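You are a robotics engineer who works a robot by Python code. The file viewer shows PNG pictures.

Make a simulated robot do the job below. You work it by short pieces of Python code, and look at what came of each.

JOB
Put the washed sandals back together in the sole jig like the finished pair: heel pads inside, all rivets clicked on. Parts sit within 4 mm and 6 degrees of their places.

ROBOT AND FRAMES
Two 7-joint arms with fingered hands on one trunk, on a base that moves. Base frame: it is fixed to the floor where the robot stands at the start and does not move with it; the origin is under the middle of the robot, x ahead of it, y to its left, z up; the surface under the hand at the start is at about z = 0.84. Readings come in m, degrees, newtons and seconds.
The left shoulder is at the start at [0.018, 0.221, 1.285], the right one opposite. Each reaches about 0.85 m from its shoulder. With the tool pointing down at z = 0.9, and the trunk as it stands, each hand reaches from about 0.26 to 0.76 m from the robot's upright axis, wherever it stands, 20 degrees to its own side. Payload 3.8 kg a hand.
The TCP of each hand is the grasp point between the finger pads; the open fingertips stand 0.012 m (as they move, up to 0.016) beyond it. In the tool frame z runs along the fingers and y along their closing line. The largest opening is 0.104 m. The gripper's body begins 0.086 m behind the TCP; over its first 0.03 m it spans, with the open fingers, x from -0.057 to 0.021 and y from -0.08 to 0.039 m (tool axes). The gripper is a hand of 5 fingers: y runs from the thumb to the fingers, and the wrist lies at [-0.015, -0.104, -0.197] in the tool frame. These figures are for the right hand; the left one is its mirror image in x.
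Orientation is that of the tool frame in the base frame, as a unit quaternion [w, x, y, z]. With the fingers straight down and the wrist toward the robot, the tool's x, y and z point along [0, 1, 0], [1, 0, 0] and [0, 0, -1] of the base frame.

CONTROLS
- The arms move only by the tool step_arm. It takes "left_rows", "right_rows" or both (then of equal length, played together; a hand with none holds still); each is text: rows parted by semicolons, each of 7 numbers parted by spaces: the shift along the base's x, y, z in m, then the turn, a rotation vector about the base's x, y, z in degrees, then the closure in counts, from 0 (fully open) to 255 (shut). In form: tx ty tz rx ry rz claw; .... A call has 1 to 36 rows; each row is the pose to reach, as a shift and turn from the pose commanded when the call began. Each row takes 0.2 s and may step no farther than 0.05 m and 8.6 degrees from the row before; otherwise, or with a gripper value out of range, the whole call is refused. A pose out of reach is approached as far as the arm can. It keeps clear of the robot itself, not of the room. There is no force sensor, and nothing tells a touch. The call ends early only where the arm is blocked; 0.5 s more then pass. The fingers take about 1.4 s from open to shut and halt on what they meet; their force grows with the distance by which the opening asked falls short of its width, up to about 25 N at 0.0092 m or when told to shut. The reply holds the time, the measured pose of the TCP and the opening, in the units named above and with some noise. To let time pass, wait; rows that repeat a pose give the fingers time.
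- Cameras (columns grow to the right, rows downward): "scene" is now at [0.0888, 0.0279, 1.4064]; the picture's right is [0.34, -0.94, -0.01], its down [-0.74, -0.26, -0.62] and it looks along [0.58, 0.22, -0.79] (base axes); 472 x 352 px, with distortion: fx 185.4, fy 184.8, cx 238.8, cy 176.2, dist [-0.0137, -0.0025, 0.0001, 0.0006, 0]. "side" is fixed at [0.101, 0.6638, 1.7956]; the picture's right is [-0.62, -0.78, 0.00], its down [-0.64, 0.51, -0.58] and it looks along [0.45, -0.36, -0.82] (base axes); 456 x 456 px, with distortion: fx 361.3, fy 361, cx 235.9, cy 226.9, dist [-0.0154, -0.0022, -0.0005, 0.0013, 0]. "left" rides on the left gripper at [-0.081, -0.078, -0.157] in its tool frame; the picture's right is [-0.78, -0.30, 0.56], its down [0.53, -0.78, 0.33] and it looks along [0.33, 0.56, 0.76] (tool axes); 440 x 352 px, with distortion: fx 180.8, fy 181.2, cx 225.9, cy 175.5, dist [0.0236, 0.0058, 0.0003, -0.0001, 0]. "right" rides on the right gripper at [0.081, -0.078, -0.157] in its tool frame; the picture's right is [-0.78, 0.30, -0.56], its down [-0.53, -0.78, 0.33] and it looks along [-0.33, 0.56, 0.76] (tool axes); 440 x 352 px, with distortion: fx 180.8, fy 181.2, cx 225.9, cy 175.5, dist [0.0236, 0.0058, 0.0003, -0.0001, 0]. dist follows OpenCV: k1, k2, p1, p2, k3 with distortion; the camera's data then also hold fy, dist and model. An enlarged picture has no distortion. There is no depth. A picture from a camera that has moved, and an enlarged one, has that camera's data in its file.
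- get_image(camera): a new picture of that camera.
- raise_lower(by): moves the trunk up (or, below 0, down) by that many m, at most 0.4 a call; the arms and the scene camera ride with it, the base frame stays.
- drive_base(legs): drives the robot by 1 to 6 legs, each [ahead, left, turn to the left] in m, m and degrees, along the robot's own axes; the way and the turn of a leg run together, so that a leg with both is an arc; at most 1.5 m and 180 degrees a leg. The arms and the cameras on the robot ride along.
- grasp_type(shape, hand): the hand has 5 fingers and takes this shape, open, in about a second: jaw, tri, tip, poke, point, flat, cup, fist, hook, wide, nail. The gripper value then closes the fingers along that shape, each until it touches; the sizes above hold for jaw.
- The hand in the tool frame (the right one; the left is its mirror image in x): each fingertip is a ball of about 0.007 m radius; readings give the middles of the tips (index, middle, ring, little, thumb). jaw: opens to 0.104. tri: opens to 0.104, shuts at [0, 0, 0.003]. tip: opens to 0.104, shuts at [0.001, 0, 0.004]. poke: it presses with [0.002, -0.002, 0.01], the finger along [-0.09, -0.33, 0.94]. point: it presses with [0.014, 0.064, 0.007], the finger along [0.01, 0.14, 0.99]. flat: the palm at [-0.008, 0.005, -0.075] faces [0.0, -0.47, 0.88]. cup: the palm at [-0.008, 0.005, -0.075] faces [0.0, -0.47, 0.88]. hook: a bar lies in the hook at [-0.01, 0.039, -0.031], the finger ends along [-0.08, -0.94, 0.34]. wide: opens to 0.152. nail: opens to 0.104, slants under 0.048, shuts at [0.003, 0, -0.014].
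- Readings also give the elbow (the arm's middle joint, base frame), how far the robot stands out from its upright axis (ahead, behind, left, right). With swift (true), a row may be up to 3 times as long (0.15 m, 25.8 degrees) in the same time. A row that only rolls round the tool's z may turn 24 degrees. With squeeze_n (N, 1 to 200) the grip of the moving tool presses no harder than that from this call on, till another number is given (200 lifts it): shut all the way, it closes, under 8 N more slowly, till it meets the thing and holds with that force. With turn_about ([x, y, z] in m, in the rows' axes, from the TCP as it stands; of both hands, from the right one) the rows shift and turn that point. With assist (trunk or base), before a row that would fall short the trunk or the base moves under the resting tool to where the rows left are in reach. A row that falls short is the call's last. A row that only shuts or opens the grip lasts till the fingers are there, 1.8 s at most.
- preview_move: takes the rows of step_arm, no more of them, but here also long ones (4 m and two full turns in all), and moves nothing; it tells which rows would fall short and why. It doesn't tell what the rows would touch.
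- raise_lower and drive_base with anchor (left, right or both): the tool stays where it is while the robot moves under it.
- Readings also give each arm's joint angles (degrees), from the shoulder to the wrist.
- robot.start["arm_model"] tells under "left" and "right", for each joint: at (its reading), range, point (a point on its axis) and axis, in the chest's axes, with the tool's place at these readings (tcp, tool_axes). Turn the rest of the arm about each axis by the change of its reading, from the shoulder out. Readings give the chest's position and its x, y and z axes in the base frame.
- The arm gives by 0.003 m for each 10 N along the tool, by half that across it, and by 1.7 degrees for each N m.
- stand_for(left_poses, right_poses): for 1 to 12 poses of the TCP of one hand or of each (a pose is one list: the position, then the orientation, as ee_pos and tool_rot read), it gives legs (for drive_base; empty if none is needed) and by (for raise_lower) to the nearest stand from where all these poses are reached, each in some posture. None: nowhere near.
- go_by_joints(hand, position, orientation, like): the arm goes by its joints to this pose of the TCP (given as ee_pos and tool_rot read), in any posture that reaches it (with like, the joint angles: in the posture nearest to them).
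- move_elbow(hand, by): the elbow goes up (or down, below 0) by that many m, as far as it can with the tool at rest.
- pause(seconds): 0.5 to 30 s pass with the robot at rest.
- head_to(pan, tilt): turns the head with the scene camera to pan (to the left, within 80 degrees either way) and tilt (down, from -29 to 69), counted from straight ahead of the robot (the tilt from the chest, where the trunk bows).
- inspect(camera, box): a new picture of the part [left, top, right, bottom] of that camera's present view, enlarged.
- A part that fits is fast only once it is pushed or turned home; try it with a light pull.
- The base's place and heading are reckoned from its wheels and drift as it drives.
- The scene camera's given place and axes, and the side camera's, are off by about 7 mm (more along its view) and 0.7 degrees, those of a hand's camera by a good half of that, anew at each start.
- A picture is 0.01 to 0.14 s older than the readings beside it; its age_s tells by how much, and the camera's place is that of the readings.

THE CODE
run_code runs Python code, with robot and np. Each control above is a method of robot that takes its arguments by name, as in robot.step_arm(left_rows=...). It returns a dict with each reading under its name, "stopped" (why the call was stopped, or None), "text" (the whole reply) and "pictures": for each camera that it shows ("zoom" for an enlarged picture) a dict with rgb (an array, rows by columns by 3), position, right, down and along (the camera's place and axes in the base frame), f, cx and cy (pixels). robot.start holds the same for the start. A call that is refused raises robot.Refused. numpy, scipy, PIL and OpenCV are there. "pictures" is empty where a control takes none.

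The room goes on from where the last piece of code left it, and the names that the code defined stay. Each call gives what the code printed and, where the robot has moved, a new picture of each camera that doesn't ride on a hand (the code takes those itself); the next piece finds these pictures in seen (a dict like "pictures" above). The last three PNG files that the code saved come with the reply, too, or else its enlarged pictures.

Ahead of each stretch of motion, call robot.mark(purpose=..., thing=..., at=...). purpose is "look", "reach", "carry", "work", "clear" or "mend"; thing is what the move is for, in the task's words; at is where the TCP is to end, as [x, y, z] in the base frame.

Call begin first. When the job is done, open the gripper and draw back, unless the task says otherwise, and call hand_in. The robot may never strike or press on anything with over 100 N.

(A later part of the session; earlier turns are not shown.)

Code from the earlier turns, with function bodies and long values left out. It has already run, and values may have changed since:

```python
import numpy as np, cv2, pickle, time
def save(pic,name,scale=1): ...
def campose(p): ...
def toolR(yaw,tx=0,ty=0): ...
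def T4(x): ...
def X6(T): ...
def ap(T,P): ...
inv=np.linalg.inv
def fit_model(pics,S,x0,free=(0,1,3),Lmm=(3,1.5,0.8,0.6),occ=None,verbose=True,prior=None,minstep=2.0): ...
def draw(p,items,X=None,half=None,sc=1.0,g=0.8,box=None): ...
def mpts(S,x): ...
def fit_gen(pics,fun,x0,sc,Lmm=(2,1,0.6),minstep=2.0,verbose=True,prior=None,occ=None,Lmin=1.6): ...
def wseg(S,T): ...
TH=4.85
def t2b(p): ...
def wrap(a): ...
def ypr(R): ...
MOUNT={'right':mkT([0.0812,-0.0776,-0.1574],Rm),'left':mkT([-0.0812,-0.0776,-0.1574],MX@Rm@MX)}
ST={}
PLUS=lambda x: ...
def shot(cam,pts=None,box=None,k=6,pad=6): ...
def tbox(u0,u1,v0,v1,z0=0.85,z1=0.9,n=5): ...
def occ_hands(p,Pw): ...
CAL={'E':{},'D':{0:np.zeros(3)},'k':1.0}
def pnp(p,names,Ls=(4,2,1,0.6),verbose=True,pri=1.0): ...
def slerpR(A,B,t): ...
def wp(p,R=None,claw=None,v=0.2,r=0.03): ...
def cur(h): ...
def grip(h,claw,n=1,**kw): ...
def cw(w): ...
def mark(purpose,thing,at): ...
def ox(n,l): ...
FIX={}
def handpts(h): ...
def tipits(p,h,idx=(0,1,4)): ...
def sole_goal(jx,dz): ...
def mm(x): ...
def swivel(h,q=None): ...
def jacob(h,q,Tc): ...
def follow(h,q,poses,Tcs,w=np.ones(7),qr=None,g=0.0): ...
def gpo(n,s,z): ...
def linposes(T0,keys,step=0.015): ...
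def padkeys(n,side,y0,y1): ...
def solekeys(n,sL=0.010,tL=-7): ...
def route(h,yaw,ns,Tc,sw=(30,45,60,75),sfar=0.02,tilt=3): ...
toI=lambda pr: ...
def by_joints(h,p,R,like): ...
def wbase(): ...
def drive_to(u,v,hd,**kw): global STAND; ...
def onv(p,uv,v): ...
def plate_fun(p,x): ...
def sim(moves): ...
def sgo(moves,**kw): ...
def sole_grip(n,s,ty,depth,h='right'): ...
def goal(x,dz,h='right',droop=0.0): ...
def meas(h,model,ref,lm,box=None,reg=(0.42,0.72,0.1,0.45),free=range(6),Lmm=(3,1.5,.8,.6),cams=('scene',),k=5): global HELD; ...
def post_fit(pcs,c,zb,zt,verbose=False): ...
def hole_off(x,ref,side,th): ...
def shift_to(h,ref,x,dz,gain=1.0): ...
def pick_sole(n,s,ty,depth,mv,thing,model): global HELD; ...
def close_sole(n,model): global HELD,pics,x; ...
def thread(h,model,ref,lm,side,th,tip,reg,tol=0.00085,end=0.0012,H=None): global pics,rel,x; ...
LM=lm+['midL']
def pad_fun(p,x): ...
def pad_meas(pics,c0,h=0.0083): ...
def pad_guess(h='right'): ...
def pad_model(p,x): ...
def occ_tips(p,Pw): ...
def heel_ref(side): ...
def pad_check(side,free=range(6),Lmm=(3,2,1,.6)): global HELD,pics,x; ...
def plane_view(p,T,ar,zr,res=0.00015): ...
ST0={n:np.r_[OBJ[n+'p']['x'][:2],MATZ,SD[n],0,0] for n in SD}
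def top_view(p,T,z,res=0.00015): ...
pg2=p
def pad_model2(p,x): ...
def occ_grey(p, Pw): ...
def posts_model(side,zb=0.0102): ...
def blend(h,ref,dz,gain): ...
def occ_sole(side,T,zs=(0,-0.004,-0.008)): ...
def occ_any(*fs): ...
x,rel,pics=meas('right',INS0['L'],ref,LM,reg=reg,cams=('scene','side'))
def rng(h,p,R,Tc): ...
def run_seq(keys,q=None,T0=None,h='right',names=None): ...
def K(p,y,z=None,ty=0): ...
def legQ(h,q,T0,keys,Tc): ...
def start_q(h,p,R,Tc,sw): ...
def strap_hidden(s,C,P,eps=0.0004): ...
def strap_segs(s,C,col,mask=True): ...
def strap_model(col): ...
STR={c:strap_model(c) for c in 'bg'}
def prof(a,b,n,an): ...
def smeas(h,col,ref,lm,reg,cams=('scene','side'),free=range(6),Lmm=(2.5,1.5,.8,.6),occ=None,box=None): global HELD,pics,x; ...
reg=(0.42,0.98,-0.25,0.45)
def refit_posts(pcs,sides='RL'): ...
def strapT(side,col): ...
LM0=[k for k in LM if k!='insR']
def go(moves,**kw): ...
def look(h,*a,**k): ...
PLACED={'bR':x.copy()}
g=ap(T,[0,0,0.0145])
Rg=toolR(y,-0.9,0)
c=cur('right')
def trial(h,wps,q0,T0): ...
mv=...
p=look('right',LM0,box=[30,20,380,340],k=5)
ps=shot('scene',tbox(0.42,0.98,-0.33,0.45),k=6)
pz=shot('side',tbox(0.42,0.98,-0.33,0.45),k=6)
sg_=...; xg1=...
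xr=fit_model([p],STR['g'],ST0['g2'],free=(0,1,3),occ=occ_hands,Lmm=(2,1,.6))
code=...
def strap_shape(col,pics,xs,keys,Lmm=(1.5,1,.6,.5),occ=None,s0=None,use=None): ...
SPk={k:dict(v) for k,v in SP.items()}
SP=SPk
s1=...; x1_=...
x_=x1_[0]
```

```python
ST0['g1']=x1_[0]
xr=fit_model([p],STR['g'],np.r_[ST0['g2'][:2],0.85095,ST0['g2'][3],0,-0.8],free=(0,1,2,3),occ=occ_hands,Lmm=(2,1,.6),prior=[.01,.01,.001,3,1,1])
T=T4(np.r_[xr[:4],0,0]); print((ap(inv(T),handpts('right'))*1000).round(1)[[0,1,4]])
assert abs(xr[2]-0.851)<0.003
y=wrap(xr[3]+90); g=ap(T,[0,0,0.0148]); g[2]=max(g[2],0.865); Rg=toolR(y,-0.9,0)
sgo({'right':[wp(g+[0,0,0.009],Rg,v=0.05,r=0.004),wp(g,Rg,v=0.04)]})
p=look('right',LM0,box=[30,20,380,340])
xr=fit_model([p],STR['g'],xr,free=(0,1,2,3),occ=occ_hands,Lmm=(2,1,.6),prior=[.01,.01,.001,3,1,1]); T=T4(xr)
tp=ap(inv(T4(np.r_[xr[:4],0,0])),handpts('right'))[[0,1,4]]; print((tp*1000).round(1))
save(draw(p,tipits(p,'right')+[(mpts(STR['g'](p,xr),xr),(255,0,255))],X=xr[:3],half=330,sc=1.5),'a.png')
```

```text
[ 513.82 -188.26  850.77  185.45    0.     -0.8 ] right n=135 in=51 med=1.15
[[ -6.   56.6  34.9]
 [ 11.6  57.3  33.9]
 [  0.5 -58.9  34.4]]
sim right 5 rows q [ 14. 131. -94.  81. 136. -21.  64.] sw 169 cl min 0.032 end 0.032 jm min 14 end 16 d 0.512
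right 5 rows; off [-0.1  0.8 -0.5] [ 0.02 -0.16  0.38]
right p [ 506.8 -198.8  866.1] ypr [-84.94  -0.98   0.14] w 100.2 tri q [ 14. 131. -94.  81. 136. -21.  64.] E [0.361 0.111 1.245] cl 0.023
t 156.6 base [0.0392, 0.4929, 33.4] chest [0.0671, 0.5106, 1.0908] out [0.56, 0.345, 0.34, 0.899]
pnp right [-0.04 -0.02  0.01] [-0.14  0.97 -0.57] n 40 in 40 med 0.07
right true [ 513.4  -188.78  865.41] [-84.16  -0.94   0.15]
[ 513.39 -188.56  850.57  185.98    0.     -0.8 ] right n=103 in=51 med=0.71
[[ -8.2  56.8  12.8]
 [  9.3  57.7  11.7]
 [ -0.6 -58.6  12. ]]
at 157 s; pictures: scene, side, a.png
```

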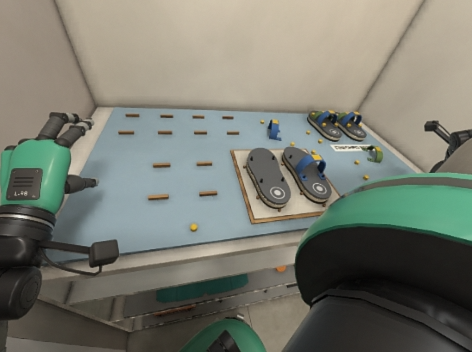

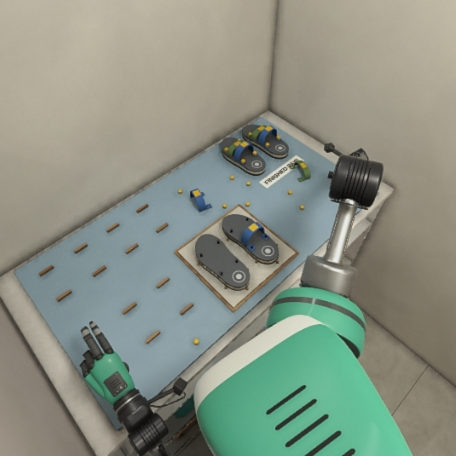

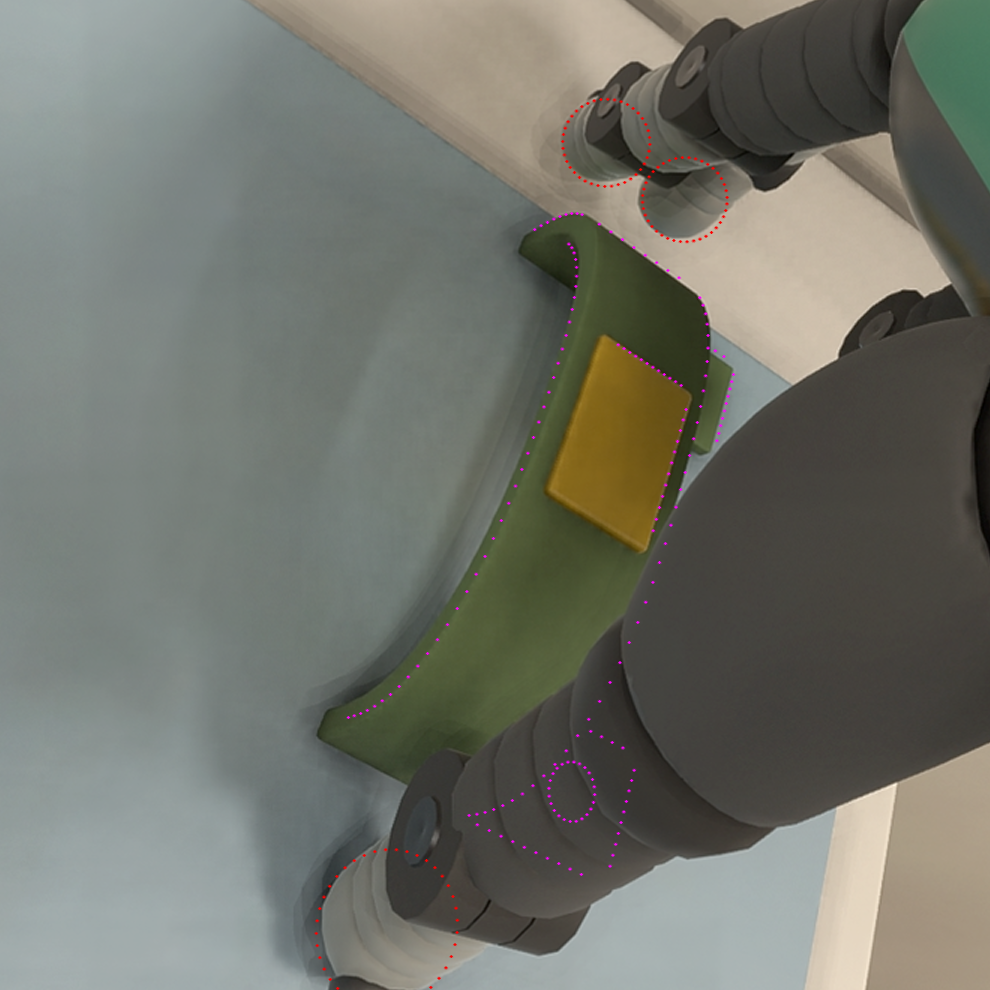

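```python
grip('right',255,squeeze_n=12)
HELD=inv(cur('right'))@T4(xr)
LM.remove('g2p'); LM0=[k for k in LM if k!='insR']
F_=FIX['right'].copy(); c0=cur('right')
p=shot('right',box=[30,20,380,340],k=5); Tt=c0; Tc_=Tt@MOUNT['right']@PLUS(CAL['E']['right']); p['Rc'],p['Cc']=Tc_[:3,:3],Tc_[:3,3]
xr2=fit_model([p],STR['g'],xr,free=range(6),occ=occ_hands,Lmm=(2,1,.6),prior=[.003,.003,.001,2,1,1.5]); print(mm(xr2-xr))
HELD=inv(c0)@T4(xr2)
print((ap(inv(T4(xr2))@c0,np.array(ST['right_fingertips']))*1000).round(1)[[0,1,4]])
save(draw(p,[(mpts(STR['g'](p,xr2),xr2),(255,0,255))],X=xr[:3],half=330,sc=1.5),'a.png')
```

```text
right w 83.0 [[9.0, 47.4, 5.7], [-8.7, 45.1, 3.8], [-25.2, -6.4, -59.0], [-36.5, -7.0, -65.2], [0.5, -44.9, 4.0]]
[ 513.08 -191.41  848.81  184.45    0.26    0.47] right n=102 in=72 med=0.33
[-0.3  -2.86 -1.75 -1.54  0.26  1.27]
[[-10.8  44.7  11.4]
 [  7.   42.8  13.4]
 [ -0.  -47.4  12. ]]
at 159 s; pictures: scene, side, a.png
```

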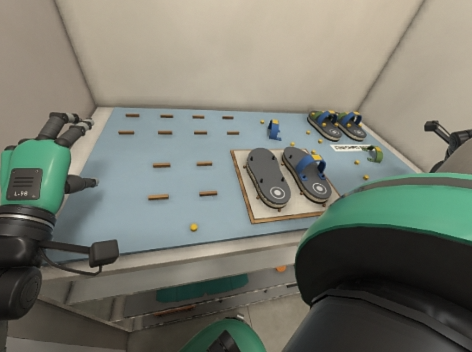

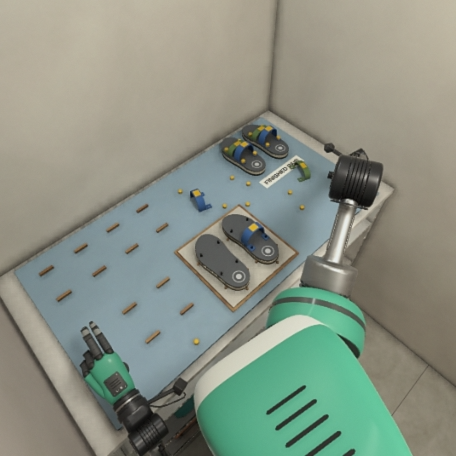

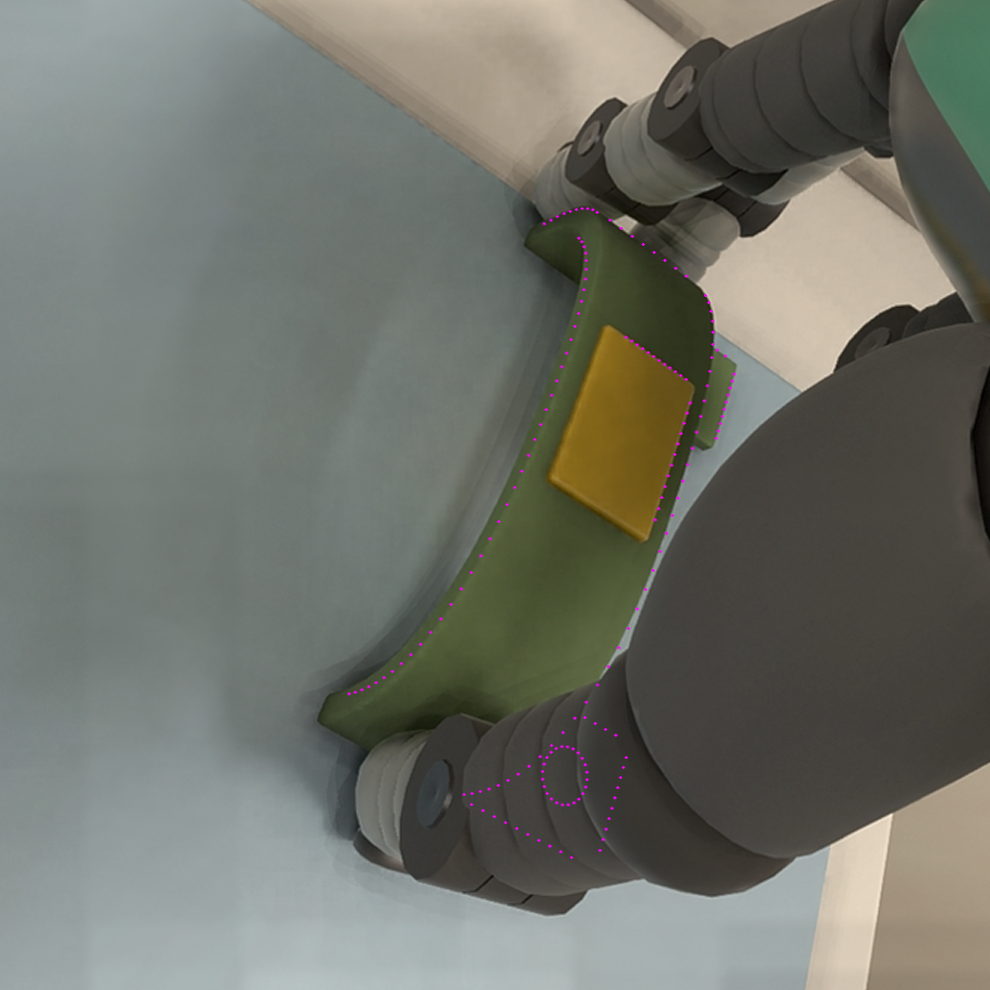

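```python
HELD=inv(c0)@T4((xr2+xr+[0,-0.0015,0,-1,0,0])/2)
refit_posts([ps,pz],'R')
ref=X6(strapT('R','g')); Tg=goal(ref,0.011+0.010); c=cur('right'); print(ypr(Tg[:3,:3]))
mv={'right':[wp(np.r_[c[:2,3],0.925],c[:3,:3],v=0.12,r=0.025),wp(t2b([0.64,-0.13,0.96]),toolR(TH-10),v=0.22,r=0.06),
             wp(np.r_[Tg[:2,3]+t2b([0.004,0,0])[:2],0.972],Tg[:3,:3],v=0.2,r=0.012),wp(Tg[:3,3]+t2b([0.001,0,0]),Tg[:3,:3],v=0.07)]}
mark('carry','green strap',goal(ref,0)[:3,3])
sgo(mv,squeeze_n=12)
def occ_strap(col,x_):
    Ti=inv(T4(x_))
    return lambda p,Pw: strap_hidden(SP[col],ap(Ti,campose(p)[1]),ap(Ti,Pw))
ocR=occ_any(occ_hands,occ_strap('b',PLACED['bR']))
a=smeas('right','g',ref,LM0,reg,occ=ocR,Lmm=(3,2,1.2,.8,.6))
```

```text
[528.12 233.78 866.66   3.75   0.     0.  ] scene n=89 in=80 med=0.13 | side n=108 in=93 med=0.12
R posts moved [ 0.02 -0.    0.    0.04  0.    0.  ]
[528.52 234.42 884.58   3.72   0.     0.  ] scene n=261 in=233 med=0.21 | side n=310 in=280 med=0.22
R insole moved [0.   0.01 0.   0.03 0.   0.  ]
[94.8721 -0.8374  0.3039]
sim right 31 rows q [ 81. 117. -73.  98. 137. -81. -83.] sw 87 cl min 0.031 end 0.175 jm min 6 end 27 d 0.454
right 31 rows; off [ 1.   0.3 -0.9] [ 0.34  0.17 -0.13]
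right p [590.5 226.2 920.7] ypr [93.97 -1.15  0.46] w 81.7 tri q [ 81. 117. -73.  97. 137. -82. -83.] E [0.297 0.04  1.13 ] cl 0.175
t 165.1 base [0.0391, 0.4929, 33.4] chest [0.0671, 0.5107, 1.0906] out [0.56, 0.345, 0.34, 0.689]
pnp right [ 0.04  0.04 -0.01] [0.53 0.52 0.14] n 335 in 304 med 0.26
right true [591.91 236.89 920.99] [94.77 -1.2   0.43]
pnp scene [0.01 0.02 0.01] [ 0.16 -0.72 -0.02] n 593 in 590 med 0.17
pnp side [-0.   -0.01  0.01] [ 0.01 -0.19 -0.12] n 603 in 595 med 0.16
[590.82 237.71 906.47   3.05  -0.17   1.7 ] right n=93 in=52 med=0.54 | scene n=109 in=97 med=0.36 | side n=90 in=67 med=0.26
in hand change [-1.26 -1.12  1.15 -0.61 -0.53  1.56]
rel [ 1.27 -1.18 21.8  -0.7  -0.17  1.7 ]
holes off [[1.66, -1.48, 20.98], [0.85, -1.48, 21.18]]
tips in strap frame [[-8.3, 46.2, 9.6], [8.0, 44.5, 12.0], [2.3, -46.4, 10.0]]
at 165 s; pictures: scene, side, a.png
```

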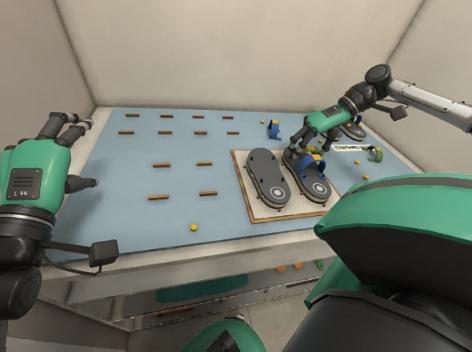

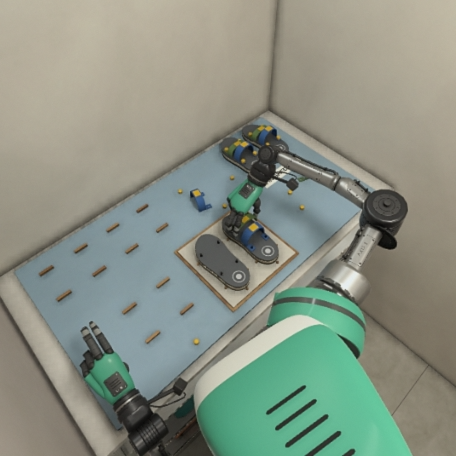

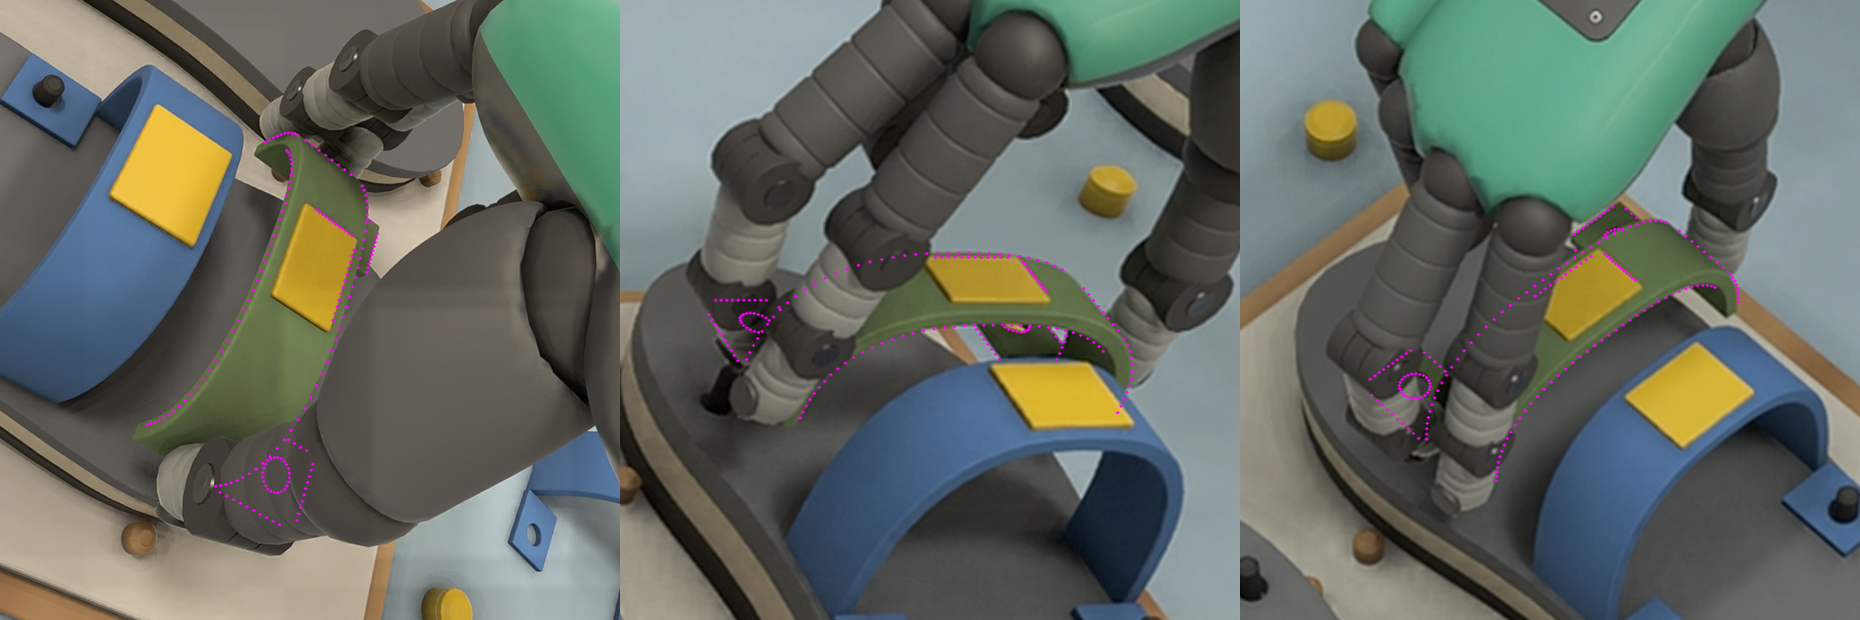

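```python
code=open('/workdir/lib13.py').read()
old=code[code.index("    an=np.radians(np.linspace(5,175,50))"):code.index("    # outline of the curved face")]
new='''    an=np.radians(np.linspace(5,175,50)); rc=s.get('rc',0.0003)
    for sx in(1,-1):
        for a,b,sn in((s['a'],s['b'],1),(s['a']-s['th'],s['b']-s['th'],-1)):
            P=np.c_[np.full(50,sx*s['hw']),prof(a,b,s['n'],an)]; T=np.c_[np.zeros(50),prof(a,b,s['n'],an+1e-4)-P[:,1:]]; T/=np.linalg.norm(T,axis=1,keepdims=True)
            N=np.c_[np.zeros(50),T[:,2],-T[:,1]]*sn; X=np.array([sx,0,0.]); v=C-P; va,vb=abs((v*N).sum(1))[:,None],abs(v@X)[:,None]
            P0=P; P=P-(N+X)*rc+rc*(N*vb+X*va)/np.hypot(va,vb); add(P,T,N,X,'rim',0.7,Pt=P0)
    if 'pt' in s:
        for A,B in zip(cs,cs[1:]+cs[:1]):
            P,T=line([*A,s['pz']-s['pt']],[*B,s['pz']-s['pt']],12); n_=np.cross(T,Z); add(P,T,-Z,n_,'patchf',0.7,pol=[-1,-.6,.6],Pt=P+n_*0.0005+Z*0.0008)
'''
code=code.replace(old,new).replace("name,w=1.0,pol=None,anyvis=False):","name,w=1.0,pol=None,anyvis=False,Pt=None):").replace("m&=~strap_hidden(s,C,P)","m&=~strap_hidden(s,C,P if Pt is None else Pt)")
SPk={k:dict(v) for k,v in SP.items()}; open('/workdir/lib13.py','w').write(code); exec(code); SP=SPk
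SP['g'].update(rc=0.001,pt=0.001,th=0.004,hw=0.0108)
G={'g1':[pg2,ps,pz]}; PG=pics
allp=[pg2,ps,pz]+PG
xs_=[ST0['g1'],np.r_[ST0['g2'][:2],0.85095,ST0['g2'][3],0,-0.8],x]
def use(q,j): return (j==0 and any(q is a_ for a_ in(pg2,ps,pz))) or (j==1 and q is pg2) or (j==2 and any(q is a_ for a_ in PG))
def oc_(q,Pw): return ocR(q,Pw) if any(q is a_ for a_ in PG) else occ_hands(q,Pw)
keys=['a','b','n','th','hw','rc','x1','y0','y1','xh','yh','px','py','pz','pt','tz']
s1=SP['g']
for it in range(2): s1,xs_=strap_shape('g',allp,xs_,keys,Lmm=(1.2,.8,.5),occ=oc_,s0=s1,use=use)
SP['g']=s1
def show_strap(col,pcs,x_,half=0.055,size=620):
    X=ap(T4(x_),[0.008,0,0.015]); hs=[half*q['f']/np.linalg.norm(q['Cc']-X) for q in pcs]
    return np.hstack([cv2.resize(draw(q,[(mpts(STR[col](q,x_),x_),(0,255,0) if col=='b' else (255,0,255))],X=X,half=h_,sc=size/2/h_),(size,size)) for q,h_ in zip(pcs,hs)])
save(np.vstack([show_strap('g',PG,xs_[2]),show_strap('g',[pg2,ps,pz],xs_[0])]),'a.png')
```

```text
[  41.18   31.64   26.74    3.85   10.97    0.87   33.03   24.92   41.98   24.08   33.43    7.79   11.74   32.5     0.54    2.54  680.62 -103.05  851.33
   74.54   -0.01    0.11  514.91 -187.53  852.06  184.52    0.07    0.19  590.46  237.88  906.83    2.9     0.08    1.22] right 385/404 0.13 | scene 244/256 0.19 | side 232/242 0.11 | right 125/133 0.15 | scene 135/141 0.22 | side 64/112 0.60
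{'a': 41.18, 'b': 31.64, 'th': 3.85, 'hw': 10.97, 'x1': 33.03, 'y0': 24.92, 'y1': 41.98, 'tz': 2.54, 'xh': 24.08, 'yh': 33.43, 'rh': 3.75, 'px': 7.79, 'py': 11.74, 'pz': 32.5, 'n': 26.74, 'rc': 0.87, 'pt': 0.54}
[  41.18   31.64   26.75    3.86   10.97    0.87   33.03   24.92   41.96   24.08   33.43    7.8    11.75   32.5     0.52    2.54  680.62 -103.05  851.33
   74.54   -0.02    0.11  514.91 -187.53  852.06  184.52    0.07    0.19  590.47  237.86  906.81    2.88    0.03    1.21] right 385/402 0.13 | scene 243/255 0.19 | side 232/242 0.11 | right 120/134 0.15 | scene 132/138 0.23 | side 64/113 0.61
{'a': 41.18, 'b': 31.64, 'th': 3.86, 'hw': 10.97, 'x1': 33.03, 'y0': 24.92, 'y1': 41.96, 'tz': 2.54, 'xh': 24.08, 'yh': 33.43, 'rh': 3.75, 'px': 7.8, 'py': 11.75, 'pz': 32.5, 'n': 26.75, 'rc': 0.87, 'pt': 0.52}
at 165 s; pictures: a.png
```

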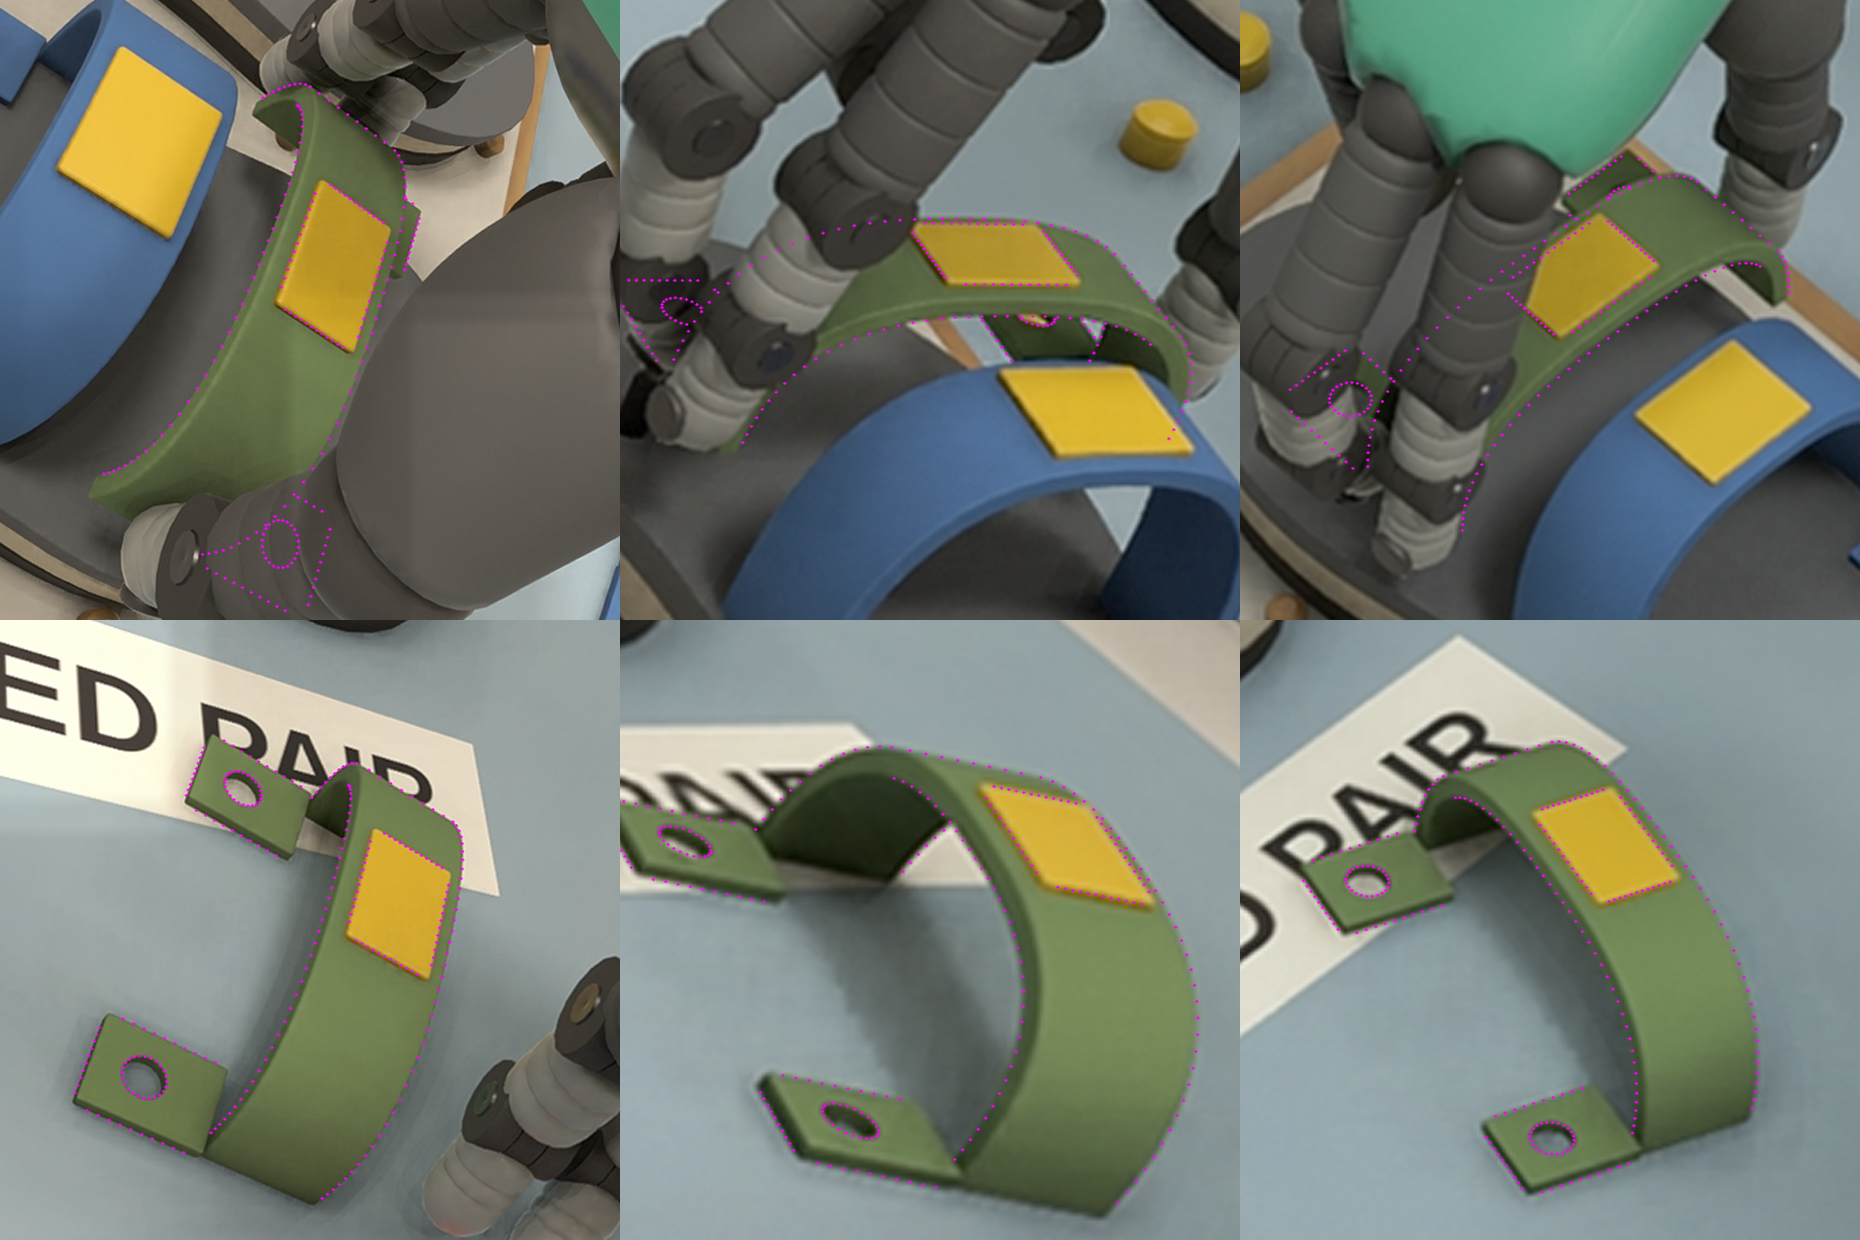

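```python
ST0['g1']=np.r_[xs_[0][:4],0,0]; x=xs_[2]; HELD=inv(cur('right'))@T4(x)
ref=X6(strapT('R','g')); print(mm(X6(inv(T4(ref))@T4(x))))
pa,Ra=blend('right',ref,0.011+0.003,0.8)
go({'right':[wp(pa,Ra,v=0.02)]})
a=smeas('right','g',ref,LM0,reg,occ=ocR,Lmm=(2,1.2,.8,.5))
```

```text
[ 0.74 -1.01 22.15 -0.87  0.03  1.21]
right 5 rows; off [-1.1 -0.2 -0.5] [-0.25 -0.07 -0.14]
right p [588.5 226.8 912.2] ypr [94.54 -0.84 -0.56] w 81.7 tri q [ 82. 118. -74.  98. 137. -80. -85.] E [0.291 0.043 1.127] cl 0.168
t 166.3 base [0.0391, 0.4929, 33.4] chest [0.0672, 0.5107, 1.0906] out [0.56, 0.345, 0.34, 0.686]
pnp right [0.07 0.08 0.05] [1.29 0.32 1.21] n 327 in 294 med 0.24
right true [590.76 237.39 913.55] [95.31 -0.96 -0.58]
pnp scene [0.01 0.03 0.01] [ 0.12 -0.8   0.06] n 589 in 584 med 0.18
pnp side [-0.   -0.01  0.01] [ 0.   -0.19 -0.13] n 603 in 595 med 0.16
[589.64 238.32 899.37   3.55  -0.09   0.25] right n=134 in=117 med=0.18 | scene n=98 in=84 med=0.23 | side n=102 in=59 med=0.61
in hand change [0.08 0.   0.03 0.15 0.09 0.06]
rel [-0.06 -0.49 14.71 -0.19 -0.09  0.25]
holes off [[0.06, -0.57, 14.55], [-0.17, -0.57, 14.65]]
tips in strap frame [[-8.0, 46.0, 9.0], [8.4, 44.4, 11.3], [2.6, -46.5, 9.9]]
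at 166 s; pictures: scene, side, a.png
```

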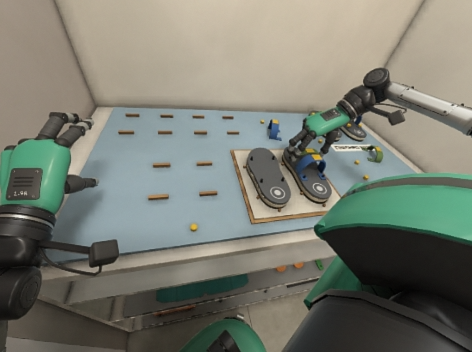

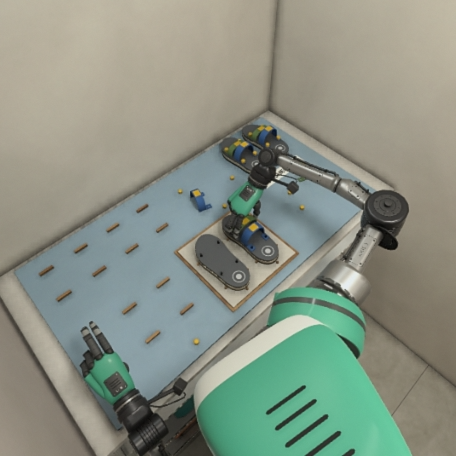

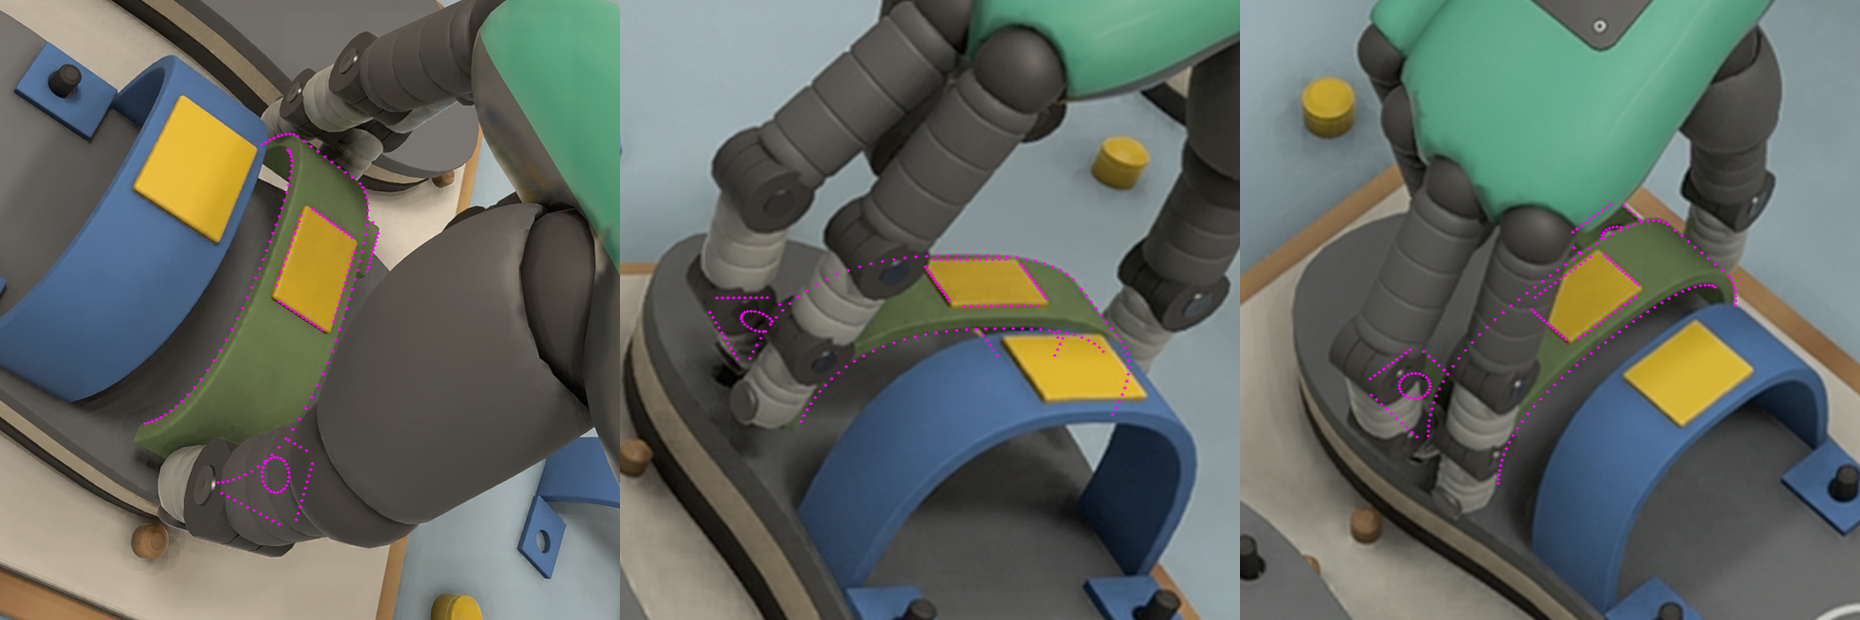

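```python
pa,Ra=blend('right',ref,0.011+0.001,0.7); pb=pa-[0,0,0.0045]
go({'right':[wp(pa,Ra,v=0.012,r=0.0005),wp(pb,Ra,v=0.012)]})
a=smeas('right','g',ref,LM0,reg,occ=ocR,Lmm=(2,1.2,.8,.5))
```

```text
right 6 rows; off [ 0.7 -1.4  2.7] [ 0.08 -0.39 -0.1 ]
right p [589.2 225.7 907.6] ypr [94.58 -0.94 -1.13] w 81.6 tri q [ 82. 118. -75.  99. 137. -79. -86.] E [0.292 0.039 1.127] cl 0.162
t 167.7 base [0.0391, 0.4929, 33.4] chest [0.0666, 0.511, 1.0906] out [0.56, 0.345, 0.34, 0.685]
pnp right [0.02 0.02 0.04] [ 0.37  0.95 -0.75] n 321 in 299 med 0.25
right true [590.45 236.76 906.91] [95.36 -0.97 -1.12]
pnp scene [-0.    0.04 -0.  ] [ 0.31 -0.69 -0.05] n 588 in 583 med 0.17
pnp side [-0.   -0.01  0.01] [ 0.   -0.19 -0.12] n 603 in 597 med 0.16
[590.41 237.76 892.58   3.77  -0.25  -6.36] right n=141 in=136 med=0.13 | scene n=69 in=62 med=0.19 | side n=110 in=79 med=0.58
in hand change [ 0.95 -0.01 -0.15  0.17 -0.19 -6.07]
rel [ 0.68 -1.1   7.92  0.02 -0.25 -6.36]
holes off [[0.53, -1.09, 10.44], [0.53, -1.09, 10.73]]
tips in strap frame [[-7.8, 46.0, 10.2], [8.7, 44.3, 10.8], [2.6, -46.6, 9.6]]
at 168 s; pictures: scene, side, a.png
```

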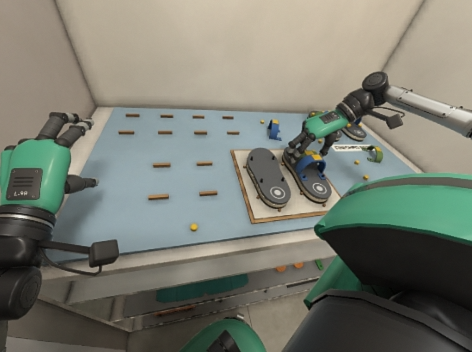

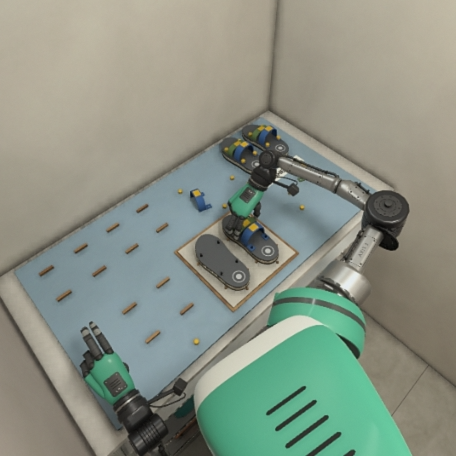

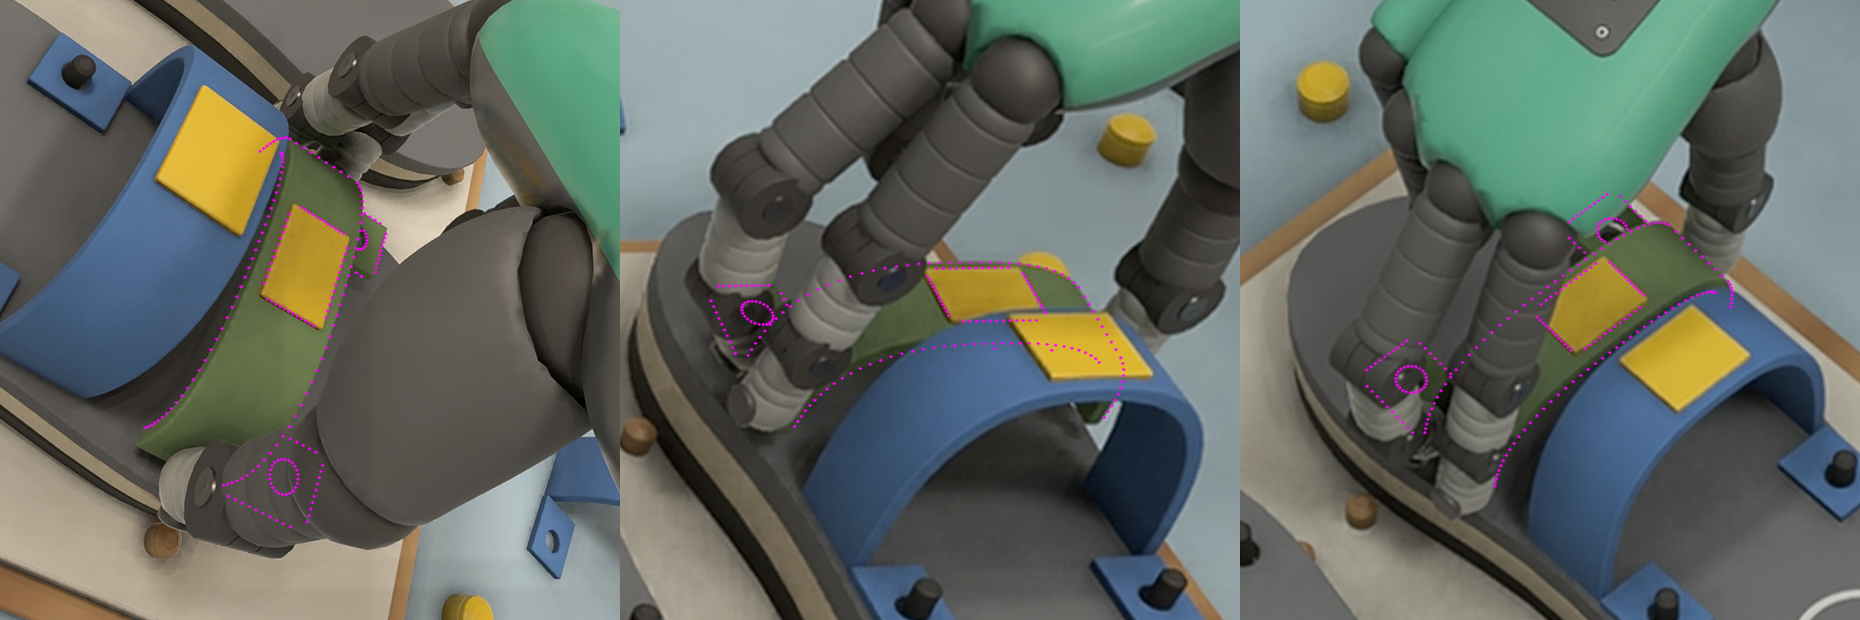

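```python
c=cur('right'); d=-T4(ref)[:3,:3]@np.r_[a[:,:2].mean(0),0]
go({'right':[wp(c[:3,3]+d*1.05,c[:3,:3],v=0.012)]})
a=smeas('right','g',ref,LM0,reg,occ=ocR,Lmm=(3,2,1.2,.8,.5))
```

```text
right 2 rows; off [-0.1  0.7 -2.2] [-0.21  0.06 -0.09]
right p [588.5 227.5 905.4] ypr [94.49 -0.74 -1.06] w 81.5 tri q [ 82. 118. -75.  99. 137. -78. -85.] E [0.291 0.039 1.131] cl 0.161
t 168.5 base [0.0392, 0.4929, 33.4] chest [0.067, 0.5108, 1.0906] out [0.56, 0.345, 0.34, 0.683]
pnp right [0.07 0.04 0.02] [0.26 0.39 0.24] n 319 in 296 med 0.27
right true [589.56 238.16 905.78] [95.3  -0.81 -1.05]
pnp scene [-0.    0.03 -0.  ] [ 0.25 -0.72 -0.06] n 590 in 586 med 0.17
pnp side [-0.   -0.01  0.01] [-0.   -0.19 -0.13] n 604 in 597 med 0.17
[589.15 238.88 891.32   3.61  -0.61  -3.4 ] right n=133 in=124 med=0.17 | scene n=71 in=66 med=0.21 | side n=98 in=73 med=0.57
in hand change [-0.39 -0.21 -0.09 -0.1  -0.22  2.9 ]
rel [-0.51  0.09  6.65 -0.14 -0.61 -3.4 ]
holes off [[-0.45, 0.03, 7.72], [-0.66, 0.04, 8.44]]
tips in strap frame [[-8.0, 46.2, 10.1], [8.5, 44.5, 11.5], [2.6, -46.4, 9.7]]
at 169 s; pictures: scene, side, a.png
```

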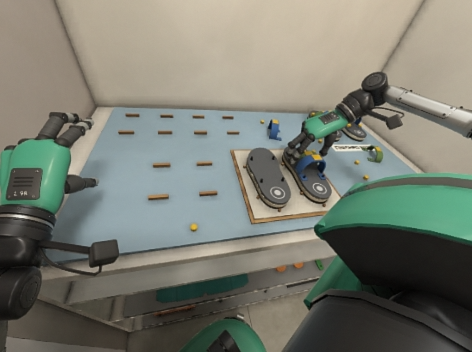

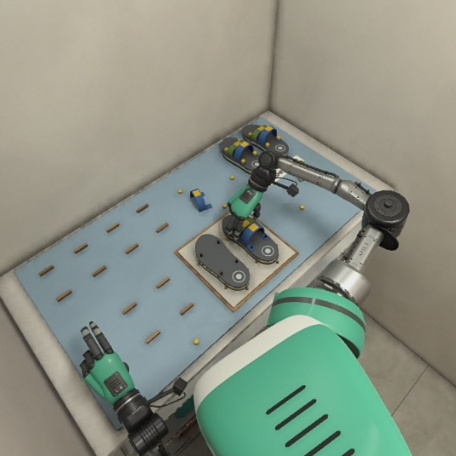

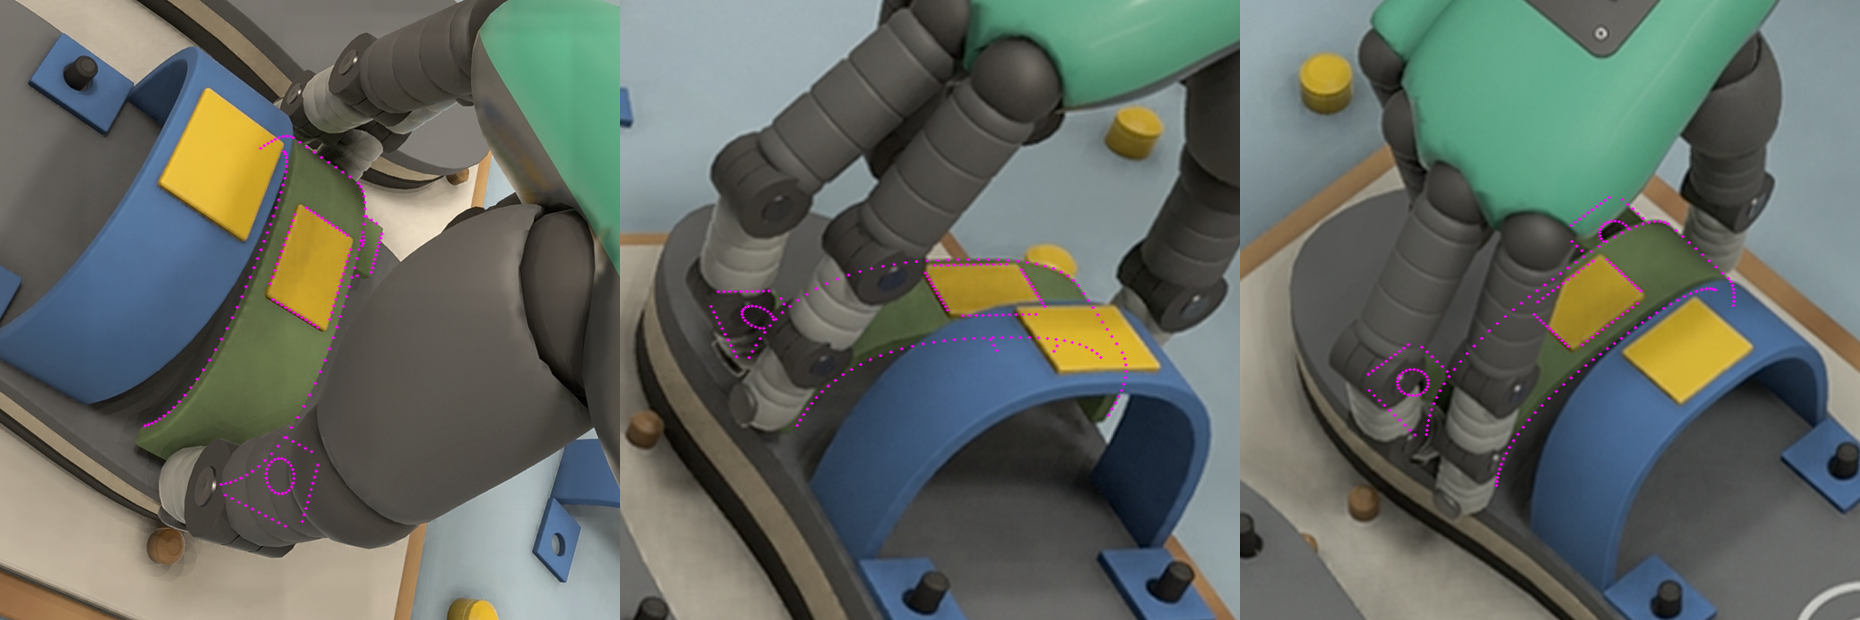

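```python
def blend2(h,ref,dz,pt,gain,grot):
    """bring the held part's point pt over its goal place (xy by gain), turning by grot of the way"""
    c=cur(h); T1=goal(ref,dz,h); R=slerpR(c[:3,:3],T1[:3,:3],grot); l=ap(HELD,pt); now=ap(c,l); tgt=ap(T4(ref),pt)+[0,0,dz]
    tgt[:2]=now[:2]+(tgt[:2]-now[:2])*gain
    return tgt-R@l,R
HP={'g':np.array([SP['g']['xh'],0,0]),'b':np.array([SP['b']['xh'],0,0])}
pc,Rc_=blend2('right',ref,0.0012,HP['g'],0.6,0.8)
go({'right':[wp(pc,Rc_,v=0.02)]})
a=smeas('right','g',ref,LM0,reg,occ=ocR,Lmm=(3,2,1.2,.8,.5))
```

```text
right 3 rows; off [-0.   0.8  1.8] [0.18 0.03 0.25]
right p [589.4 228.2 901.5] ypr [94.85 -1.49  1.66] w 81.5 tri q [ 81. 116. -75.  96. 137. -80. -85.] E [0.302 0.042 1.126] cl 0.154
t 169.6 base [0.0391, 0.4929, 33.4] chest [0.067, 0.5107, 1.0906] out [0.56, 0.345, 0.34, 0.691]
pnp right [ 0.05  0.01 -0.01] [ 0.77  0.3  -0.14] n 320 in 290 med 0.24
right true [591.   238.64 901.39] [95.68 -1.53  1.67]
pnp scene [-0.    0.04  0.  ] [ 0.24 -0.82 -0.03] n 592 in 589 med 0.17
pnp side [-0.   -0.01  0.01] [-0.   -0.19 -0.13] n 603 in 596 med 0.17
[589.87 239.38 886.93   3.97   0.07  -0.31] right n=138 in=132 med=0.17 | scene n=69 in=62 med=0.31 | side n=103 in=94 med=0.22
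in hand change [-0.01 -0.09 -0.04 -0.02  0.05  0.35]
rel [ 0.24  0.55  2.27  0.22  0.07 -0.31]
holes off [[0.11, 0.64, 2.43], [0.37, 0.65, 2.36]]
tips in strap frame [[-8.0, 46.3, 10.0], [8.4, 44.6, 11.5], [2.6, -46.3, 9.8]]
at 170 s; pictures: scene, side, a.png
```

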